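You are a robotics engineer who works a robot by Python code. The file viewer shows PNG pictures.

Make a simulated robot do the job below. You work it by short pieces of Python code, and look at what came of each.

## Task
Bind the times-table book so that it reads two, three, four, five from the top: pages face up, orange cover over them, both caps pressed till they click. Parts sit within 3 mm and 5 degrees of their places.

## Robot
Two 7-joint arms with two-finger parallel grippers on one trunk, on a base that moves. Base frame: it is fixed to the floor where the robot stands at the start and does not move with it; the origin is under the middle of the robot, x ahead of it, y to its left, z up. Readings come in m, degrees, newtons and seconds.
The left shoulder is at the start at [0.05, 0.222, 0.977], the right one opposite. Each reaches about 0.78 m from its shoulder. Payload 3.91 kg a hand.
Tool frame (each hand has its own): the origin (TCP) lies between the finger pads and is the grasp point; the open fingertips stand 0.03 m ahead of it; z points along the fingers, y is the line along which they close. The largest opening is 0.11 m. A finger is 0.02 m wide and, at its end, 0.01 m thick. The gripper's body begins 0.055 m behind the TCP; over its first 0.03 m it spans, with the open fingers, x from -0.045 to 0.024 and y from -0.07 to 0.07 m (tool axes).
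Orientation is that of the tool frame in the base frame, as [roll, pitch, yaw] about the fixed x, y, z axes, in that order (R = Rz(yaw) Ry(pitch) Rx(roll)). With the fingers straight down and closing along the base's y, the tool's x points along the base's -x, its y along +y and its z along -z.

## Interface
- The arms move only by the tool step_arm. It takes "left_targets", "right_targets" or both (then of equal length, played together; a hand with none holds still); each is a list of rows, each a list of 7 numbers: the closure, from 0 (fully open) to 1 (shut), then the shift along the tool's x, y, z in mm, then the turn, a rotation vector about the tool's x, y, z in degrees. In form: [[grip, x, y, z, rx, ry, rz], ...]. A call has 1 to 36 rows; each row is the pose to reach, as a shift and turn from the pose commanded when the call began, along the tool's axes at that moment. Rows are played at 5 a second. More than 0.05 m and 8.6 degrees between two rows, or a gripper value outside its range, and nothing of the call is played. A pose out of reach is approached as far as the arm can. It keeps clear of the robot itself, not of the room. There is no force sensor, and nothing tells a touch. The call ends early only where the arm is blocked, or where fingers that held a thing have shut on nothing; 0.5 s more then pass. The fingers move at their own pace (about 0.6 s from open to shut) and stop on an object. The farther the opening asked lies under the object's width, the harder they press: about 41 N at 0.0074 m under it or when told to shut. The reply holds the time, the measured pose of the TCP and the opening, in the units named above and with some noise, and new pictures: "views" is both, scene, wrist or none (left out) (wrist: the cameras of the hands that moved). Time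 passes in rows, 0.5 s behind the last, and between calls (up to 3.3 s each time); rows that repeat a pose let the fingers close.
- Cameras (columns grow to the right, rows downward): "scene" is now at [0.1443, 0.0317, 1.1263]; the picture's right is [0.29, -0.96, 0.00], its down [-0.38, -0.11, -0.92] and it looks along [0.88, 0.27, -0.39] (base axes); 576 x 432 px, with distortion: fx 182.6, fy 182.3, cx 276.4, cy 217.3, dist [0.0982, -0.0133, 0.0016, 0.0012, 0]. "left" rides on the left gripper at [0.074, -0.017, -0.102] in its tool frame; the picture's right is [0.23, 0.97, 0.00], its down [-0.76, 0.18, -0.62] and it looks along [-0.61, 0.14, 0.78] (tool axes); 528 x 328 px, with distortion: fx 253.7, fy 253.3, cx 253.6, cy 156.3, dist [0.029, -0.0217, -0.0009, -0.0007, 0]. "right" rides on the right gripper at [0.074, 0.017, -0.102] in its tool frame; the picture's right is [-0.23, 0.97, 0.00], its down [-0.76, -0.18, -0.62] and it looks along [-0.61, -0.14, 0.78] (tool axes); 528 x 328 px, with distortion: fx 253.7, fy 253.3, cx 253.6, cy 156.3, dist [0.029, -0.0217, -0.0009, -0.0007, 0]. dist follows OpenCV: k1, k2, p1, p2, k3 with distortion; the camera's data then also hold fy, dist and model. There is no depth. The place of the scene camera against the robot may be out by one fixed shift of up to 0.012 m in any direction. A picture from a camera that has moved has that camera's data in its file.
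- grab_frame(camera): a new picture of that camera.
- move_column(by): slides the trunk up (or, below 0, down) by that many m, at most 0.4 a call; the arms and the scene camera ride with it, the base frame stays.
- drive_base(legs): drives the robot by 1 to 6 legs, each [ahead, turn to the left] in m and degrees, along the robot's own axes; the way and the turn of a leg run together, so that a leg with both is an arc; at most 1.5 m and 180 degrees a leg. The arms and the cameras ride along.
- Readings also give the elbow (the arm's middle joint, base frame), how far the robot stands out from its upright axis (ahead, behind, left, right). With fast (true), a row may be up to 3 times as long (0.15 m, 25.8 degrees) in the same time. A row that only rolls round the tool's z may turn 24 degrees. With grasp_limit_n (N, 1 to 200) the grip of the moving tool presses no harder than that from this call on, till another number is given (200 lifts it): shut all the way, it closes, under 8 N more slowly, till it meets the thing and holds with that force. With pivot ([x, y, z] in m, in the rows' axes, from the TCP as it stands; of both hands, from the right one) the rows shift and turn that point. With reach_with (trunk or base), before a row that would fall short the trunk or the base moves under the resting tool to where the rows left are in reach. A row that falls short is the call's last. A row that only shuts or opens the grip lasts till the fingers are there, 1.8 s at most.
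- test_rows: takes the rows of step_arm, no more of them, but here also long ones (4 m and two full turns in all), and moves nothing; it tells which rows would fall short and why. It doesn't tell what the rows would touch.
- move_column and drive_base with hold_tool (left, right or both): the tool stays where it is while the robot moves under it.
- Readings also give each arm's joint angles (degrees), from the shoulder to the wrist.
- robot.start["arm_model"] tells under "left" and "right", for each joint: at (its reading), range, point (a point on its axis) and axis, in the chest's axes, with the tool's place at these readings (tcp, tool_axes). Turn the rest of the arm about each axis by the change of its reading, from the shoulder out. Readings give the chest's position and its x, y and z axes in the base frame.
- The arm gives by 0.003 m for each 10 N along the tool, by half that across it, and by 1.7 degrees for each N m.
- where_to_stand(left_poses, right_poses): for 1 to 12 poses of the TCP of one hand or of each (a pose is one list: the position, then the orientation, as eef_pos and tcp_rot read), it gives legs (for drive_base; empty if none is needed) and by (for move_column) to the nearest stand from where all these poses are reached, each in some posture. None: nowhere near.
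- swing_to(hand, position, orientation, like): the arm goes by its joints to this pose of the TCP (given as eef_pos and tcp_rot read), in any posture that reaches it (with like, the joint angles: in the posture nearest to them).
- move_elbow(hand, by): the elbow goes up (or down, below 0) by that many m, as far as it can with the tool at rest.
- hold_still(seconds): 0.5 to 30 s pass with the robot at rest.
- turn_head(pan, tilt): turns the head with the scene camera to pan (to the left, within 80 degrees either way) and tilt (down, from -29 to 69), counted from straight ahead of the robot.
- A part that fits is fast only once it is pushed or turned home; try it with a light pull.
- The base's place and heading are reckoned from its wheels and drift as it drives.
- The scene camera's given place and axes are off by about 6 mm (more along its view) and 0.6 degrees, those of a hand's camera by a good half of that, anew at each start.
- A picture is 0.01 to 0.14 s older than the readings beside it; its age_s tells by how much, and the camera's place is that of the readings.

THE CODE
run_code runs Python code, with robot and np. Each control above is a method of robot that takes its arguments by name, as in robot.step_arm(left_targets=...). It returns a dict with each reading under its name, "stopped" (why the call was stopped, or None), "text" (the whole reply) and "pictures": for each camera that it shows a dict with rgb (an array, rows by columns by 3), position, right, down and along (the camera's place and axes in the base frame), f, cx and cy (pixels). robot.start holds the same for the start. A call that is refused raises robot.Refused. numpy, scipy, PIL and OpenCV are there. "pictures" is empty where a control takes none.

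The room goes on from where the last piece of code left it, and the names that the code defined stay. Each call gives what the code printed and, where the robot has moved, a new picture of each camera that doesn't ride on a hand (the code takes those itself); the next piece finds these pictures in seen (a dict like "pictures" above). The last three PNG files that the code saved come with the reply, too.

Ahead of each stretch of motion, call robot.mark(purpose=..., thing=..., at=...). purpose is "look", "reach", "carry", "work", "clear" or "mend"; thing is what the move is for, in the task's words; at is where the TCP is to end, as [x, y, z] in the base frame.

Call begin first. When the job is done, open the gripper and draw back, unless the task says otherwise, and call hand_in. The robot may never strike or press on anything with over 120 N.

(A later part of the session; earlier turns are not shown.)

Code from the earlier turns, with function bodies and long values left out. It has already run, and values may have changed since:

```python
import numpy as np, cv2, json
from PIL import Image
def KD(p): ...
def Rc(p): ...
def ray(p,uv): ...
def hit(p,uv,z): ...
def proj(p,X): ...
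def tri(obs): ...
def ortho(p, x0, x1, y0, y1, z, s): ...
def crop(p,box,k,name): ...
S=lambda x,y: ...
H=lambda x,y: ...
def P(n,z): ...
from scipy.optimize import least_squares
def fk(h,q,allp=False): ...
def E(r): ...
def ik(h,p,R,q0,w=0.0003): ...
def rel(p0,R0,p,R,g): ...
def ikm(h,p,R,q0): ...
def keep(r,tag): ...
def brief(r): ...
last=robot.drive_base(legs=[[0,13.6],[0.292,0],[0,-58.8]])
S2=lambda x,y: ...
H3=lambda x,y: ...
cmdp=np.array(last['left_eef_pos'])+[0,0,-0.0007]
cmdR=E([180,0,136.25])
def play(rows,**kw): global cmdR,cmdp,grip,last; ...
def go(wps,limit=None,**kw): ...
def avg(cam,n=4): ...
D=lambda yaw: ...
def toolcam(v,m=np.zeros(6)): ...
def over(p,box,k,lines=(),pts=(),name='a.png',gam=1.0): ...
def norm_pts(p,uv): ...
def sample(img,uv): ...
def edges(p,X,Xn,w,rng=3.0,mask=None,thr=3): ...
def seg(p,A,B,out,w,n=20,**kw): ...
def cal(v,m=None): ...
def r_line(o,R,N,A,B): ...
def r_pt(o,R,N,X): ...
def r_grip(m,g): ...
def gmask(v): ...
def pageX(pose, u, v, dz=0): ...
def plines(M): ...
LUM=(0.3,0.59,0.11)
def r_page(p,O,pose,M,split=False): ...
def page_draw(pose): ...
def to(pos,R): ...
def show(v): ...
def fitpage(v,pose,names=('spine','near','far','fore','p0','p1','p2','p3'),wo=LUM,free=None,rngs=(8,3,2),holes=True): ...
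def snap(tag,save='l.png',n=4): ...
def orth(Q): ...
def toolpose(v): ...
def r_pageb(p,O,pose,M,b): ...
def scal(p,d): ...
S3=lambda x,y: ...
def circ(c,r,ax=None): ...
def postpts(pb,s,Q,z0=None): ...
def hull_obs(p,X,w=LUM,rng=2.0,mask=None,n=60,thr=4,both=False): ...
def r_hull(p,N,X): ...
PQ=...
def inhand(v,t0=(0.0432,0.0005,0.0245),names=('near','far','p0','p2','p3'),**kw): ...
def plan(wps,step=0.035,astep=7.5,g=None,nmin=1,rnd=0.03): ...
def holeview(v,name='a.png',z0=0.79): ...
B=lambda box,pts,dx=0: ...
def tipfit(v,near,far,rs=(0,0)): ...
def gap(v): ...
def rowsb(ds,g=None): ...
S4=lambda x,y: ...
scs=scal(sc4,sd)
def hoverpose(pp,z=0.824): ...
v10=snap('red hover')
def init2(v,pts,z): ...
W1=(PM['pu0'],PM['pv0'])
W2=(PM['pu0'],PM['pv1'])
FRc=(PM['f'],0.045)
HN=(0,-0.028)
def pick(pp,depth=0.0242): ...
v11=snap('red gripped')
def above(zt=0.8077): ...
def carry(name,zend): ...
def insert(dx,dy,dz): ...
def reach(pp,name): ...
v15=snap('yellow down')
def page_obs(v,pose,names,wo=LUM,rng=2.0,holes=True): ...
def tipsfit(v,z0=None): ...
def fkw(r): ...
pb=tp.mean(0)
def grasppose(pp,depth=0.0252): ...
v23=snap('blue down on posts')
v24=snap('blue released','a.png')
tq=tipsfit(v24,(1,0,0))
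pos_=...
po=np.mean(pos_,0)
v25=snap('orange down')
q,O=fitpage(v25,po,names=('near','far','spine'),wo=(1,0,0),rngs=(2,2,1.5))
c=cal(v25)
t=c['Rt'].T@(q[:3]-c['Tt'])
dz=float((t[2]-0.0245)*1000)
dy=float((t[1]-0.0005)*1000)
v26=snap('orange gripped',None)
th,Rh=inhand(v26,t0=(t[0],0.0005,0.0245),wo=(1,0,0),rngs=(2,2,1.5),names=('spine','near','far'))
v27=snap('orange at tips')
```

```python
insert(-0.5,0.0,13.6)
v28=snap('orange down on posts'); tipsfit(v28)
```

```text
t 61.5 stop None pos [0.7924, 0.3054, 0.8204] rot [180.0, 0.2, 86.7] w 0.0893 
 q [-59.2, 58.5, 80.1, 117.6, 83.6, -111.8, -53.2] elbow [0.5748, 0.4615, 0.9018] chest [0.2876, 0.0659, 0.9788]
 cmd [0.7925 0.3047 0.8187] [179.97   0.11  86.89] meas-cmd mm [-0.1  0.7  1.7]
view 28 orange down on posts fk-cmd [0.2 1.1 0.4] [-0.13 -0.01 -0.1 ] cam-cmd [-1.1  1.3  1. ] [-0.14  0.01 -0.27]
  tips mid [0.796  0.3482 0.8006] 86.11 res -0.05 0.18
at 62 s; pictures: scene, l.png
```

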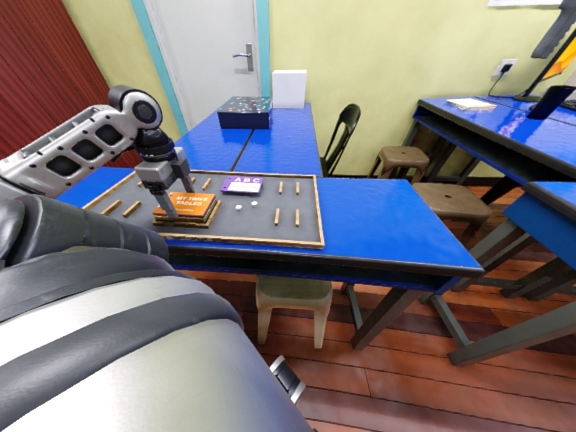

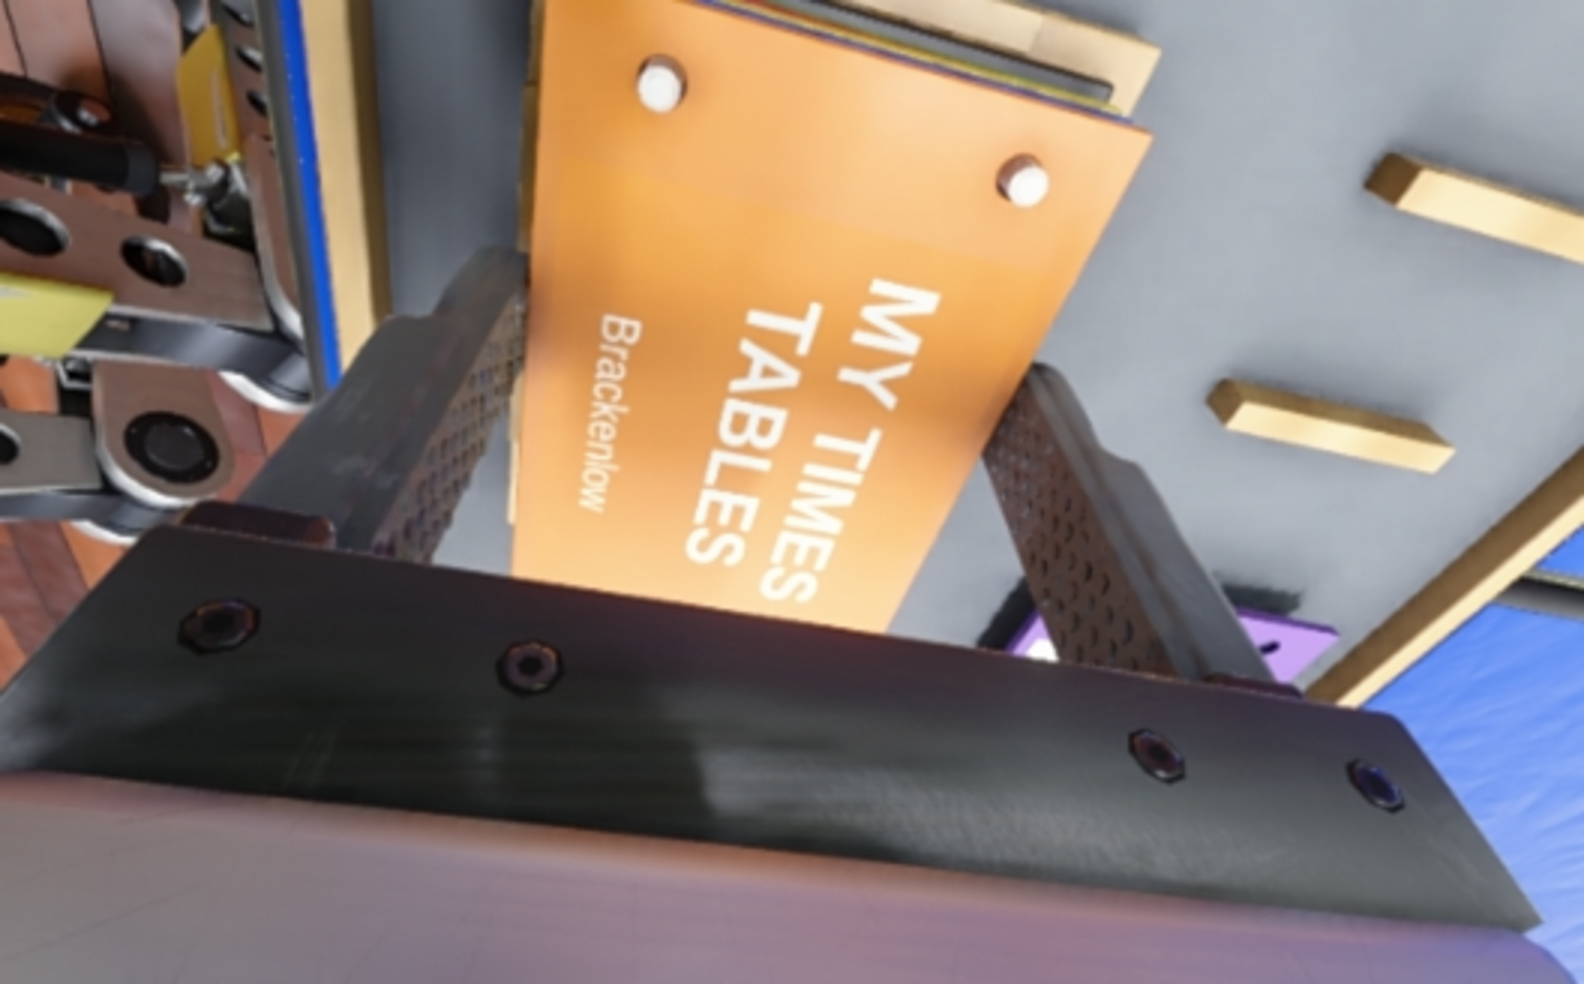

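```python
robot.mark(purpose="clear",thing="orange cover",at=[0.7925,0.3047,0.818])
play(rowsb([(0,0,-0.8)])+rowsb([(0,0,-0.8)],g=0.03))
v29=snap('orange released','a.png')
q,O=fitpage(v29,[pb[0],pb[1],0.7915,pb[3]],names=('near','far','spine'),wo=(1,0,-0.5),rngs=(2,2,1.5),holes=False); tq=tipsfit(v29); print('post above cover mm',(tq[2]+PQ[2]-q[2])*1000)
caps=[hit(scs,S4(*u),0.767) for u in [(893,281),(987,258)]]; print(caps)
assert tq[2]+PQ[2]-q[2]>0.007
Rcap=E([179.97,0.11,86.3])
robot.mark(purpose="reach",thing="first cap",at=[float(caps[0][0]),float(caps[0][1]),0.79])
rows=plan([(np.r_[cmdp[:2],0.846],cmdR),([caps[0][0]-0.004,0.215,0.842],Rcap),(np.r_[caps[0][:2],0.82],Rcap)],rnd=[0.015,0.03])
for r_ in rows:
    r_[0]=float(0.03+(0.62-0.03)*np.clip((-r_[1]-15)/90,0,1))
print(robot.test_rows(left_targets=rows)['text']); play(rows)
v30=snap('cap1 hover')
```

```text
t 62.2 stop None pos [0.7928, 0.3065, 0.8173] rot [180.0, 0.2, 86.7] w 0.1063 
 q [-59.2, 58.2, 79.9, 117.6, 83.4, -111.5, -53.5] elbow [0.574, 0.4646, 0.9009] chest [0.2877, 0.066, 0.9786]
 cmd [0.7925 0.3047 0.8179] [179.97   0.11  86.89] meas-cmd mm [ 0.3  1.8 -0.6]
view 29 orange released fk-cmd [ 0.1  1.9 -0.5] [-0.24 -0.07 -0.12] cam-cmd [0.1 2.4 0.2] [-0.11 -0.06 -0.19]
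   {'spine': (19, 0.0, 0.17), 'near': (22, 0.0, 0.32), 'far': (22, 0.01, 0.16)}
  pose [0.7958 0.3477 0.7914] [86.27] in tool mm [41.31  0.8  25.65]
  tips mid [0.7961 0.3476 0.8011] 86.07 res -0.11 0.23
post above cover mm 9.639978954752992
[array([0.8099, 0.1641, 0.767 ]), array([0.8282, 0.1212, 0.767 ])]
every row is in reach
t 64.4 stop None pos [0.8083, 0.1645, 0.8187] rot [179.8, 0.2, 86.6] w 0.0761 
 q [-50.3, 82.0, 60.4, 118.2, 90.2, -100.8, -28.2] elbow [0.6714, 0.4196, 0.9534] chest [0.287, 0.0651, 0.9773]
 cmd [0.8099 0.1641 0.82  ] [179.97   0.11  86.3 ] meas-cmd mm [-1.6  0.4 -1.3]
view 30 cap1 hover fk-cmd [-0.4  1.3 -0.4] [-0.16 -0.01  0.17] cam-cmd [ 1.3  1.9 -0.6] [-0.06  0.    0.12]
at 65 s; pictures: scene, a.png, l.png
```

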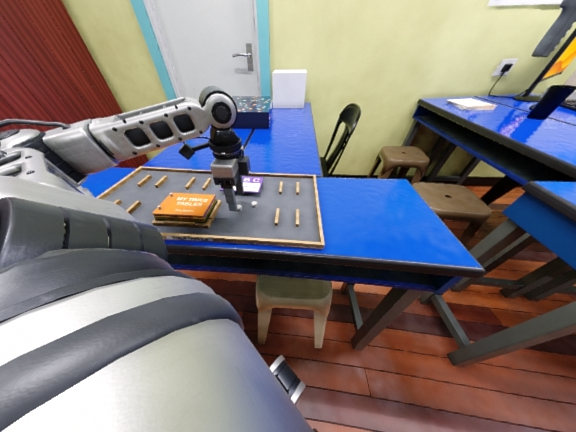

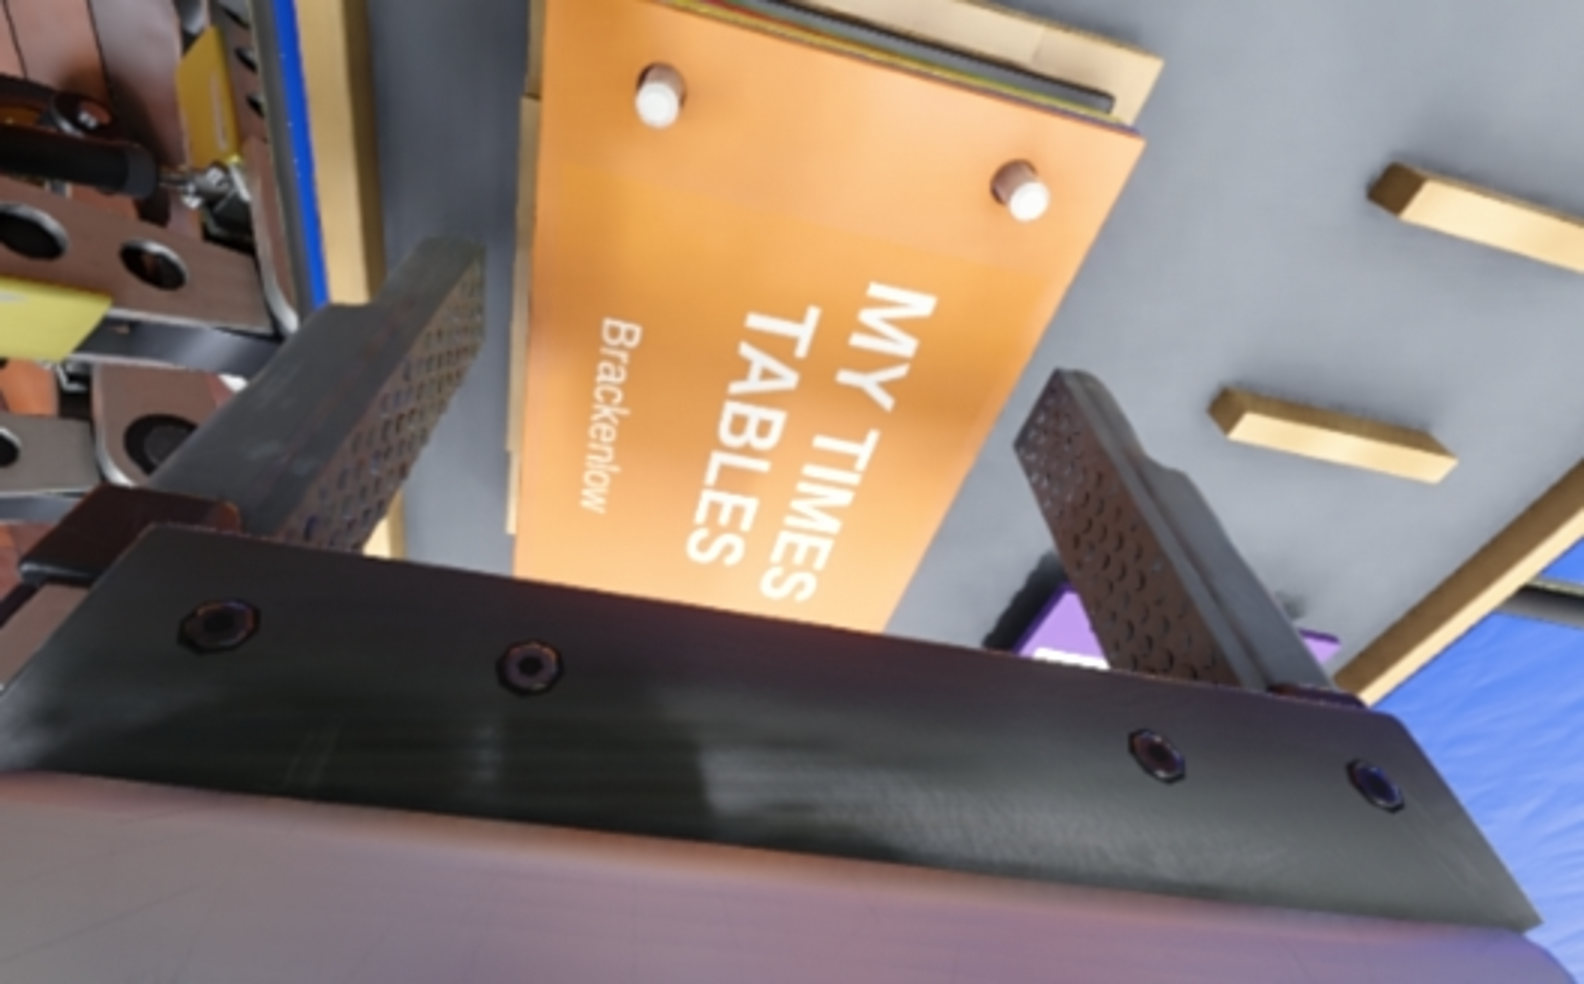

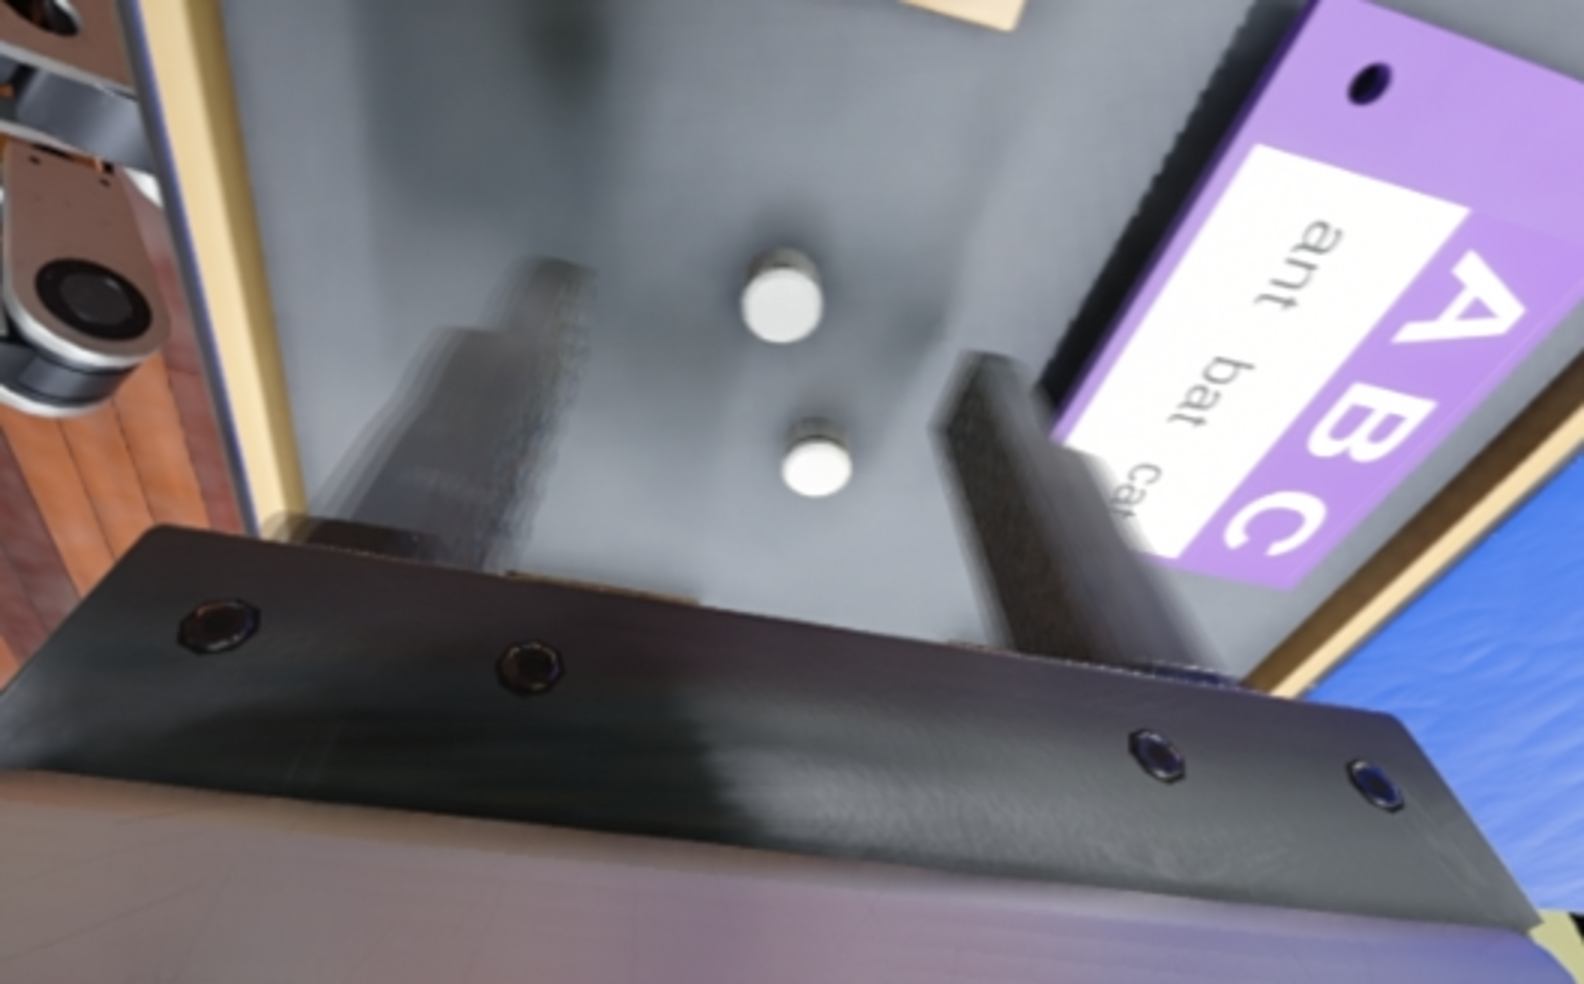

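```python
v31=snap('cap1 hover b',n=6); c31=cal(v31)
a=over(v31,(238,75,284,121),18,name=None); b=over(v31,(250,130,296,176),18,name=None); Image.fromarray(np.hstack([a,b])).save('a.png')
for u,w in [((782,305),(893,281)),((817,468),(987,258))]: print(tri([(cal(v30),H3(*u)),(scs,S4(*w))]))
WP=(0,1,0)
pp_=init2(v30,[((1369,84),HN),((1256,144),W1),((1470,208),W2),((1290,591),FRc)],0.77)
for v in (v30,v31): fitpage(v,pp_,names=('p0','p2','p3','far','fore'),rngs=(2,1.5),wo=(0,-1,1),holes=False)
sc6=avg('scene',10); over(sc6,(215,185,275,225),22,name='b.png');
```

```text
view 31 cap1 hover b fk-cmd [-0.4  1.3 -0.4] [-0.16 -0.01  0.17] cam-cmd [ 1.4  1.9 -0.6] [-0.06  0.    0.13]
(array([0.8116, 0.1643, 0.7659]), [0.35, 0.35])
(array([0.8288, 0.1214, 0.7664]), [0.12, 0.12])
init res [ 0.3 -0.2  0.  -0.3 -0.   0.   0.2 -0.3  0.  -0.2  0.6  0. ]
   {'fore': (4, 0.28, 0.03), 'far': (18, 0.14, 0.09), 'p0': (24, -0.02, 0.06), 'p2': (15, 0.0, 0.03), 'p3': (22, -0.1, 0.03)}
  pose [0.9326 0.2218 0.7704] [85.12] in tool mm [ 64.22 119.33  48.97]
   {'fore': (4, 0.27, 0.04), 'far': (18, 0.17, 0.11), 'p0': (24, -0.02, 0.09), 'p2': (15, 0.02, 0.04), 'p3': (22, -0.14, 0.07)}
  pose [0.9323 0.2218 0.7704] [85.09] in tool mm [ 64.13 119.03  49.05]
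at 66 s; pictures: l.png, a.png, b.png
```

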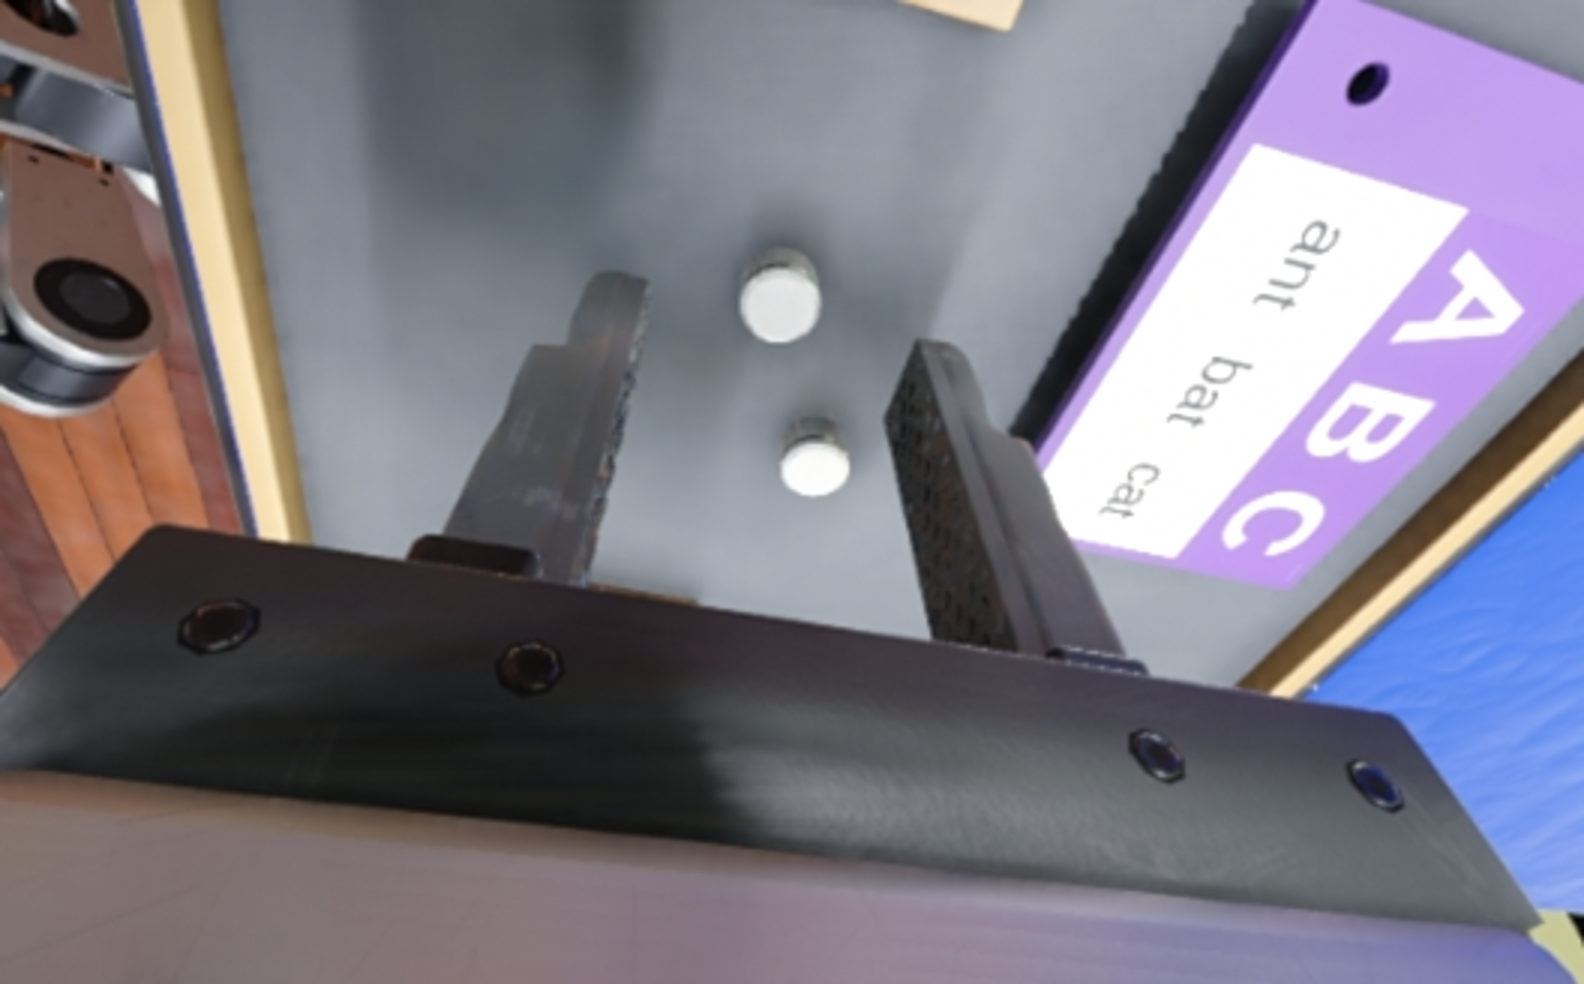

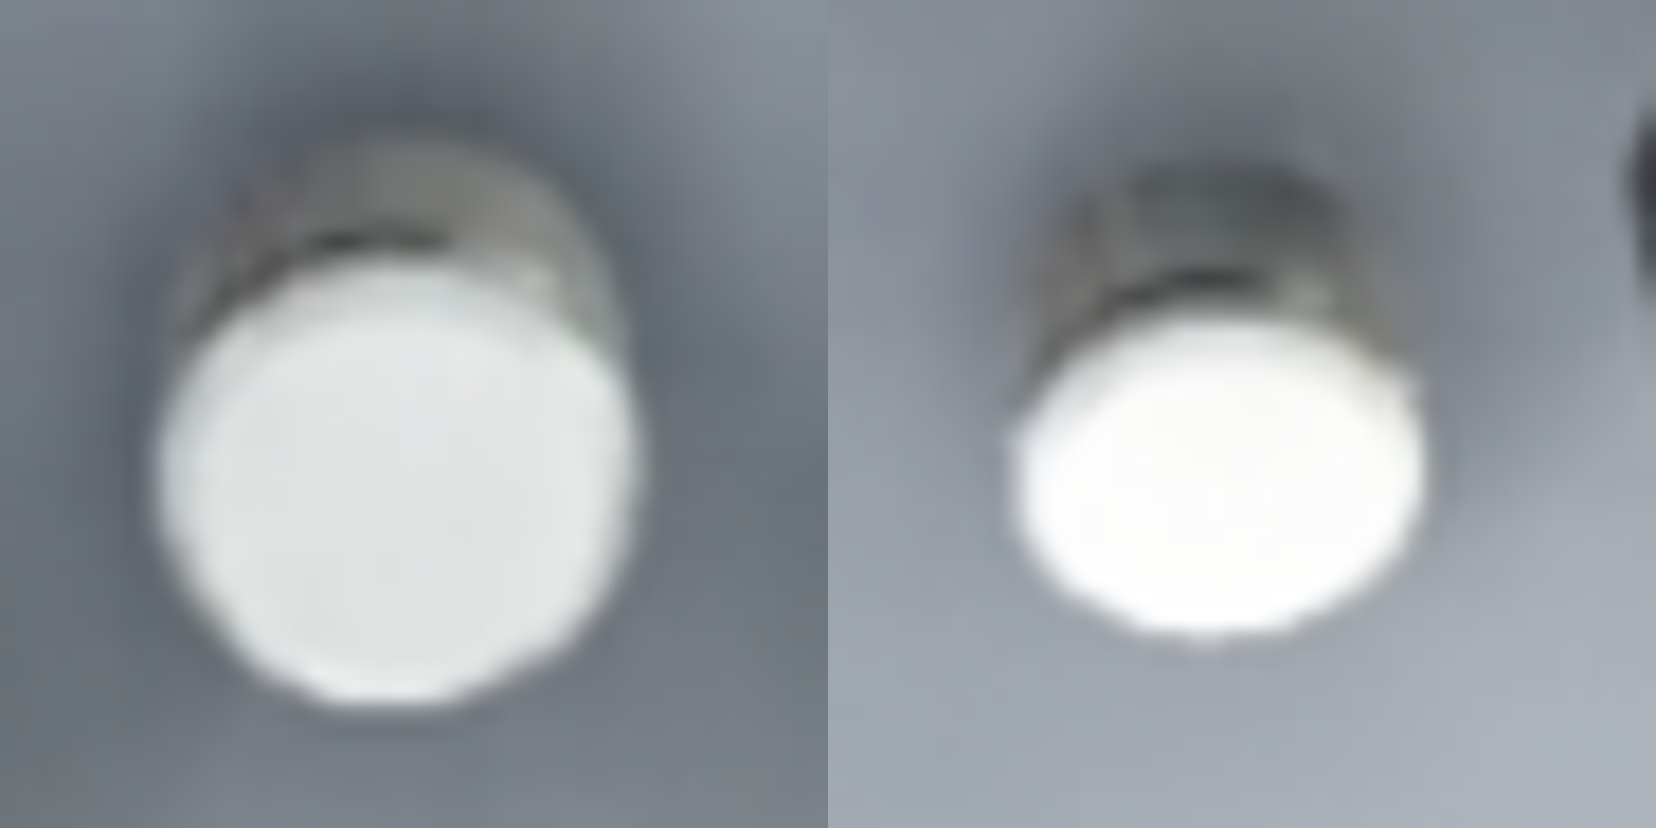

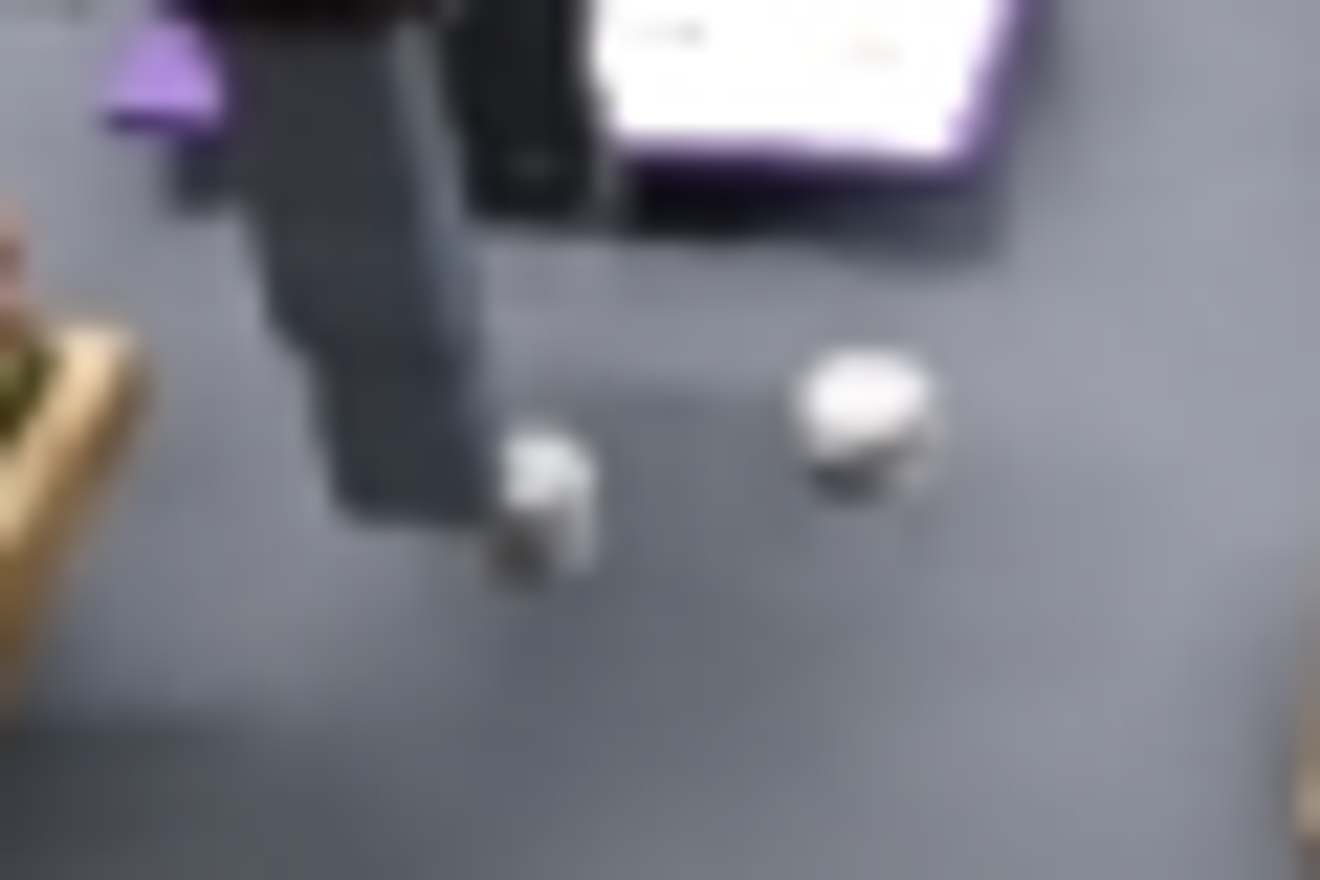

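```python
def vert(v,top,bot,zt):
    c=cal(v); X=hit(c,top,zt); r=least_squares(lambda z:proj(c,[X[0],X[1],z[0]])[0]-bot,[0.754]); return X,r.x,r.fun
a=over(v15,(432,115,472,150),20,name=None); b=over(v25,(15,0,55,35),20,name=None); Image.fromarray(np.hstack([a,b])).save('b.png')
print(vert(v15,H3(1346,434),H3(1313,398),0.766)); print(vert(v25,H3(83,104),H3(130,87),0.7663)); print(vert(v25,H3(150,394),H3(184,363),0.7663)); print(vert(v23,H3(1405,212),H3(1373,188),0.7661))
CP=np.array([0.0087,0.012,0.0012])  # radius,height,chamfer
def cappts(c,Q=None):
    Q=CP if Q is None else Q; c=np.array(c)
    return np.vstack([circ(c-[0,0,Q[1]],Q[0]),circ(c-[0,0,Q[2]],Q[0]),circ(c,Q[0]-Q[2])])
C18=lambda box,pts,dx=0:[(box[0]+(x-dx)/18-.5,box[1]+y/18-.5) for x,y in pts]
for zf in (0.753,0.755):
  res=[]
  for c,bot in [((0.8114,0.1643,0.766),C18((238,75),[(410,130),(500,150),(580,215),(310,160)])),((0.8286,0.1214,0.766),C18((250,130),[(1220,157),(1300,175),(1120,175)],828))]:
    x=np.r_[c,CP[0]]
    for rg in (3,1.5):
        N=norm_pts(v31,hull_obs(c31,cappts(x[:3],[x[3],0.012,0.0012])[48:],rng=rg)); Nb=norm_pts(v31,bot)
        r=least_squares(lambda x:np.r_[r_hull(c31,N,cappts(x[:3],[x[3],x[2]-zf,0.0012])[48:]),r_hull(c31,Nb,cappts(x[:3],[x[3],x[2]-zf,0.0012]))]/0.3,x,x_scale=1e-3,loss='soft_l1',ftol=1e-12,xtol=1e-12); x=r.x
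    print(zf,x,'h',x[2]-zf,r.fun.std()*0.3); res.append(x)
Ls=[np.vstack([y,y[:1]]) for x in res for y in cappts(x[:3],[x[3],x[2]-zf,0.0012]).reshape(3,-1,3)]
a=over(c31,(238,75,284,121),18,Ls,name=None); b=over(c31,(250,130,296,176),18,Ls,name=None); Image.fromarray(np.hstack([a,b])).save('a.png')
```

```text
(array([0.8901, 0.0422, 0.766 ]), array([0.7536]), array([-0.6201,  0.6346]))
(array([0.8366, 0.5028, 0.7663]), array([0.7551]), array([-0.0974, -0.2576]))
(array([0.8331, 0.4481, 0.7663]), array([0.7548]), array([0.1782, 0.2027]))
(array([0.9099, 0.3453, 0.7661]), array([0.7553]), array([-0.8576,  1.5317]))
0.753 [0.8117 0.1629 0.7658 0.0087] h 0.012848757335769845 0.2448085877861988
0.753 [0.8288 0.1194 0.7657 0.0087] h 0.012741176983724678 0.1320906185298588
0.755 [0.8115 0.1638 0.7677 0.0086] h 0.012706062929263351 0.24480858775186654
0.755 [0.8284 0.1208 0.7676 0.0086] h 0.012599800427576802 0.13209061876511546
at 66 s; pictures: b.png, a.png
```

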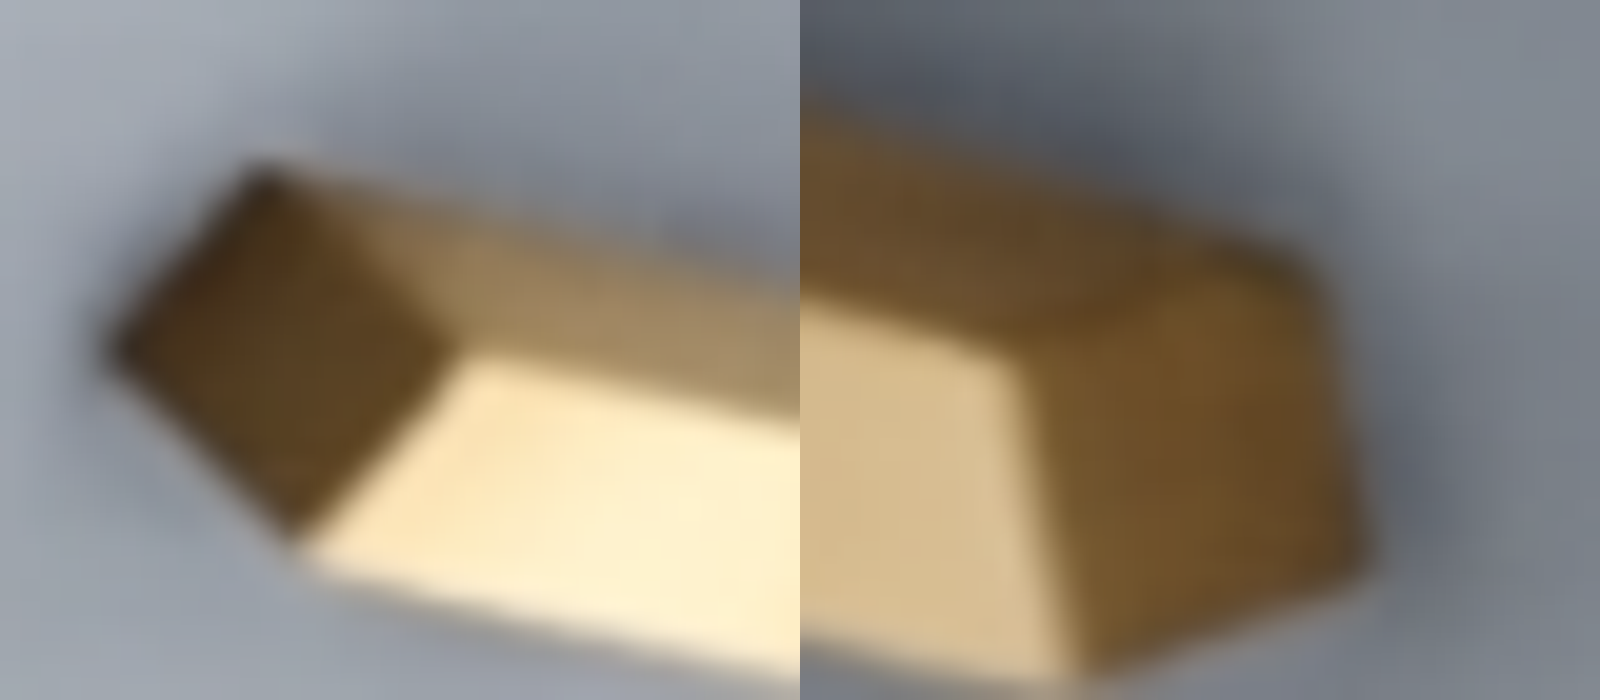

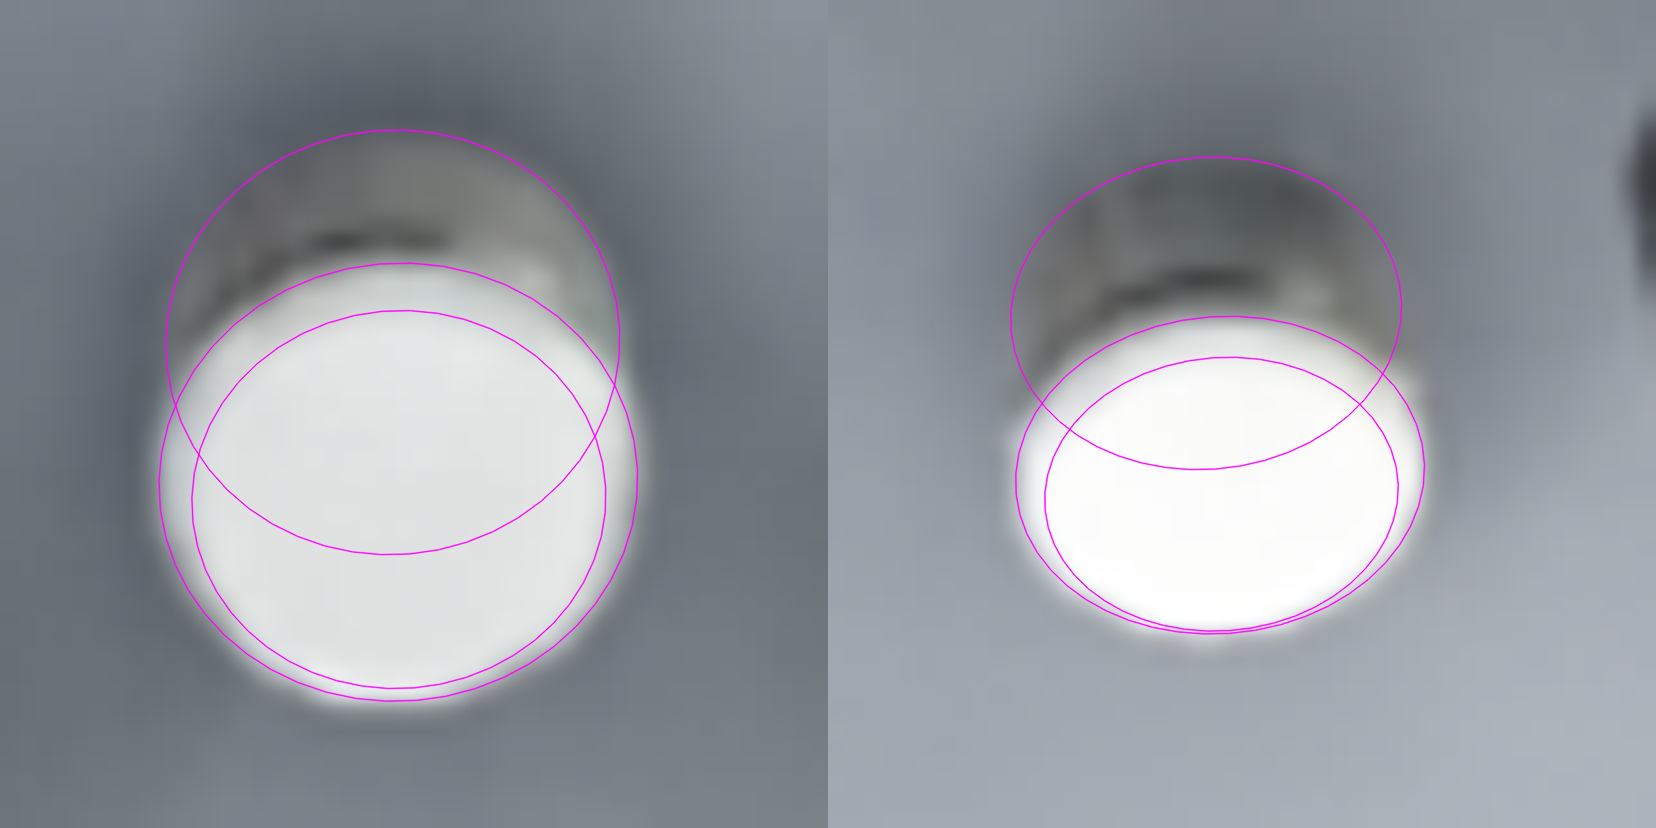

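```python
CP=np.array([0.0086,0.0127,0.0012])
cap1=np.array([0.8116,0.1635,0.767]); cap2=np.array([0.8286,0.1203,0.767])
t=np.r_[cap1[:2]+[0,-0.0008],0.7885]
robot.mark(purpose="reach",thing="first cap",at=t.tolist())
go([(t,Rcap)],step=0.018,g=0.66,limit=200)
v32=snap('cap1 down',n=6)
def capfit(v,c,free=(0,1),Q=None,rngs=(4,2,1.5),w=LUM,usemask=True):
    p=cal(v); c=np.array(c,float); free=list(free)
    for rg in rngs:
        N=norm_pts(v,hull_obs(p,cappts(c,Q)[48:],w=w,rng=rg))
        def f(x):
            q=c.copy(); q[free]=x; return r_hull(p,N,cappts(q,Q)[48:])/0.25
        r=least_squares(f,c[free],x_scale=1e-3,loss='cauchy',ftol=1e-12,xtol=1e-12); c[free]=r.x
    t=p['Rt'].T@(c-p['Tt']); print('  cap',c,'in tool',(t*1000).round(2),'n',len(N),'res',(r.fun.mean()*.25).round(2),(r.fun.std()*.25).round(2)); return c,t
for v in (v31,v32):
    q,_=fitpage(v,pp_,names=('p0','p2','p3','far'),rngs=(3,2,1.5),wo=(0,-1,1),holes=False)
    for c in (cap1,cap2): capfit(v,c); capfit(v,c,(0,1,2))
```

```text
t 67.8 stop None pos [0.8112, 0.1653, 0.7884] rot [180.0, -0.1, 86.6] w 0.0372 
 q [-52.2, 81.6, 56.0, 118.2, 87.1, -95.5, -28.5] elbow [0.6692, 0.4156, 0.9481] chest [0.287, 0.0651, 0.9773]
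 cmd [0.8116 0.1627 0.7885] [179.97   0.11  86.3 ] meas-cmd mm [-0.4  2.6 -0.1]
view 32 cap1 down fk-cmd [-0.7  1.9  0.1] [0.12 0.01 0.24] cam-cmd [-1.3  2.3 -0.6] [-0.01  0.09  0.1 ]
   {'far': (18, 0.12, 0.09), 'p0': (24, 0.0, 0.08), 'p2': (15, 0.08, 0.05), 'p3': (22, -0.15, 0.06)}
  pose [0.9324 0.2218 0.7702] [85.17] in tool mm [ 64.13 119.14  49.24]
  cap [0.8115 0.1635 0.767 ] in tool [-1.5   2.06 52.6 ] n 59 res 0.02 0.24
  cap [0.8115 0.1636 0.7674] in tool [-1.34  2.01 52.23] n 59 res -0.02 0.24
  cap [0.8286 0.1203 0.767 ] in tool [-43.49  21.74  52.81] n 60 res 0.05 0.13
  cap [0.8284 0.1208 0.7676] in tool [-43.02  21.57  52.2 ] n 60 res 0.01 0.13
   {'far': (12, 0.25, 0.06), 'p0': (21, -0.0, 0.12), 'p2': (19, 0.07, 0.05), 'p3': (23, -0.17, 0.09)}
  pose [0.9333 0.2226 0.7709] [85.08] in tool mm [ 65.24 118.72  17.73]
  cap [0.8125 0.1638 0.767 ] in tool [-0.7   1.64 21.56] n 60 res -0.04 0.29
  cap [0.8125 0.1636 0.7666] in tool [-0.91  1.69 21.91] n 60 res 0.0 0.28
  cap [0.8297 0.1207 0.767 ] in tool [-42.76  21.44  21.56] n 60 res 0.12 0.19
  cap [0.8293 0.122  0.7684] in tool [-41.49  21.    20.2 ] n 60 res -0.0 0.2
at 68 s; pictures: scene, l.png
```

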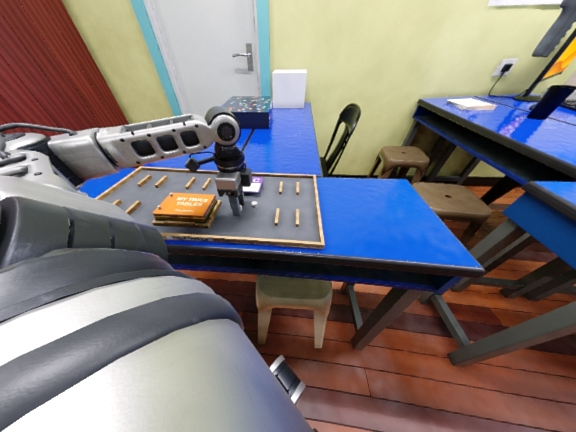

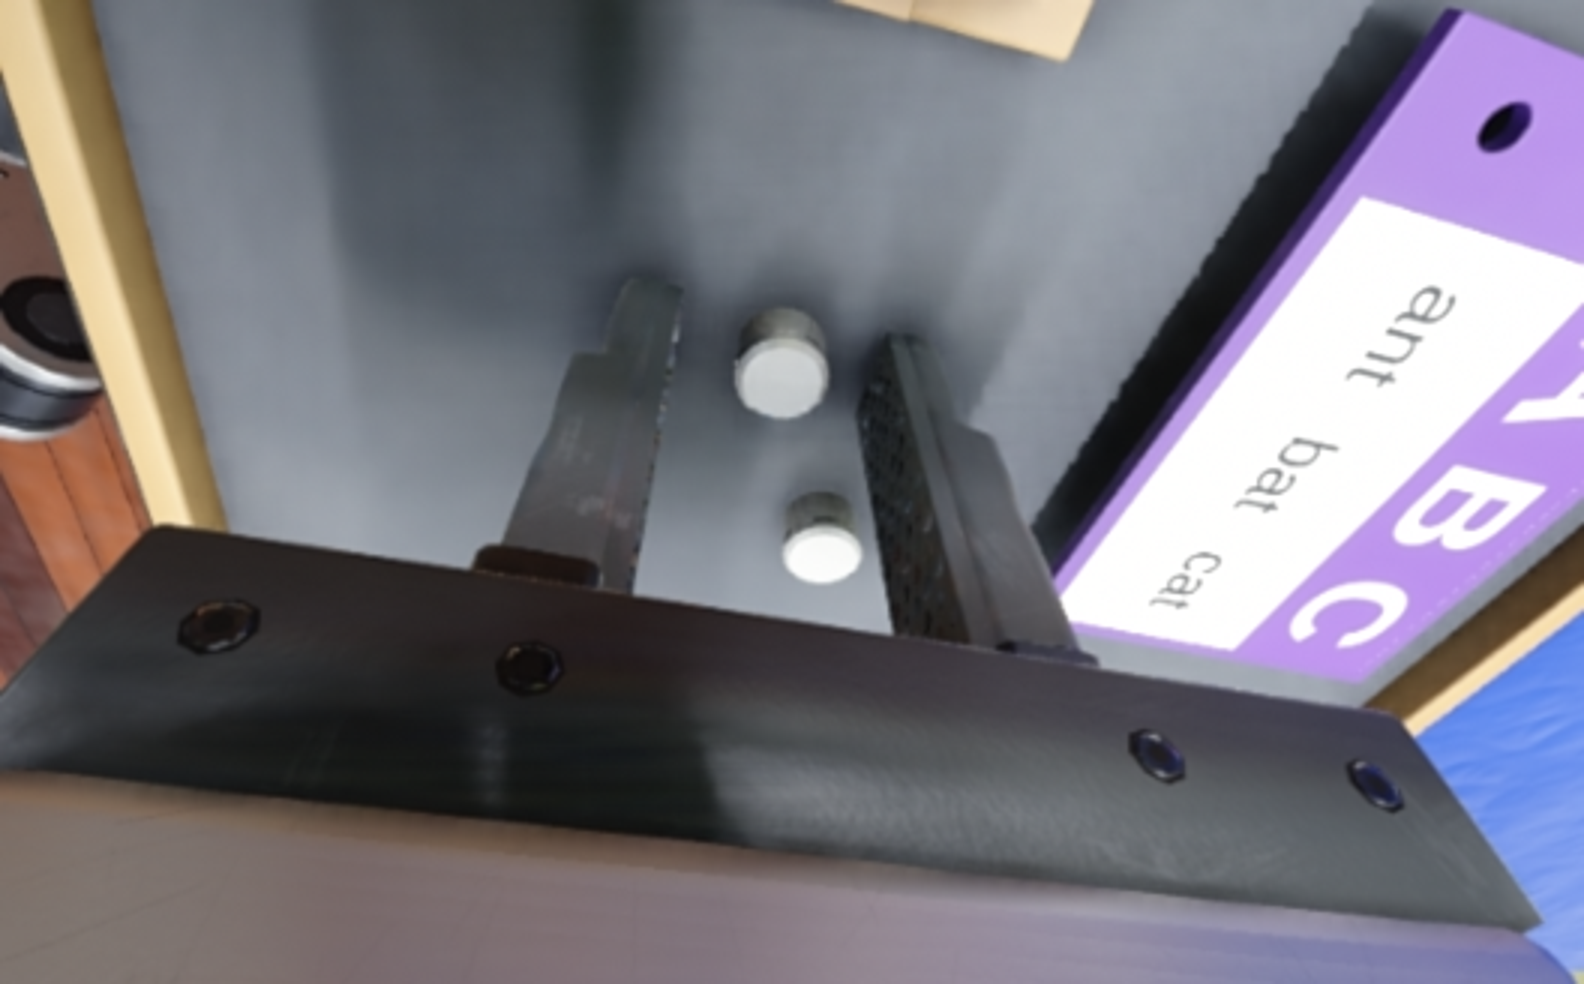

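```python
play([[0.72,0,1.2,0.5,0,0,0],[0.78,0,1.2,0.5,0,0,0],[1,0,1.2,0.5,0,0,0]],grasp_limit_n=40)
v33=snap('cap1 gripped',n=6)
q,_=fitpage(v33,pp_,names=('p0','p2','p3','far'),rngs=(3,2,1.5),wo=(0,-1,1),holes=False)
c_,tc1=capfit(v33,np.r_[cap1[:2],q[2]-0.0032]); capfit(v33,c_,(0,1,2)); capfit(v33,np.r_[cap2[:2],q[2]-0.0032])
def capL(c): return [np.vstack([y,y[:1]]) for y in cappts(c).reshape(3,-1,3)]
a=over(v33,(228,90,288,150),14,name=None); b=over(cal(v33),(228,90,288,150),14,capL(c_),name=None); Image.fromarray(np.hstack([a,b])).save('a.png')
```

```text
t 68.9 stop None pos [0.812, 0.1633, 0.7869] rot [180.0, 0.0, 86.6] w 0.0162 
 q [-52.2, 82.0, 55.7, 117.8, 87.2, -95.0, -28.6] elbow [0.6738, 0.4158, 0.9529] chest [0.287, 0.065, 0.9773]
 cmd [0.8128 0.1626 0.788 ] [179.97   0.11  86.3 ] meas-cmd mm [-0.8  0.7 -1.1]
view 33 cap1 gripped fk-cmd [-0.3  0.5 -0.1] [-0.02 -0.    0.18] cam-cmd [-0.5  2.1 -0.9] [0.07 0.13 0.16]
   {'far': (11, 0.3, 0.04), 'p0': (21, -0.0, 0.11), 'p2': (24, 0.05, 0.04), 'p3': (23, -0.18, 0.09)}
  pose [0.9333 0.2219 0.7717] [85.06] in tool mm [ 66.11 116.9   16.14]
  cap [0.8126 0.1638 0.7685] in tool [ 0.7   0.05 19.41] n 45 res -0.2 0.49
  cap [0.8127 0.1635 0.768 ] in tool [ 0.44  0.16 19.88] n 46 res -0.17 0.5
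  cap [0.8298 0.1207 0.7685] in tool [-41.25  19.86  19.52] n 33 res 0.06 0.19
at 69 s; pictures: scene, l.png, a.png
```

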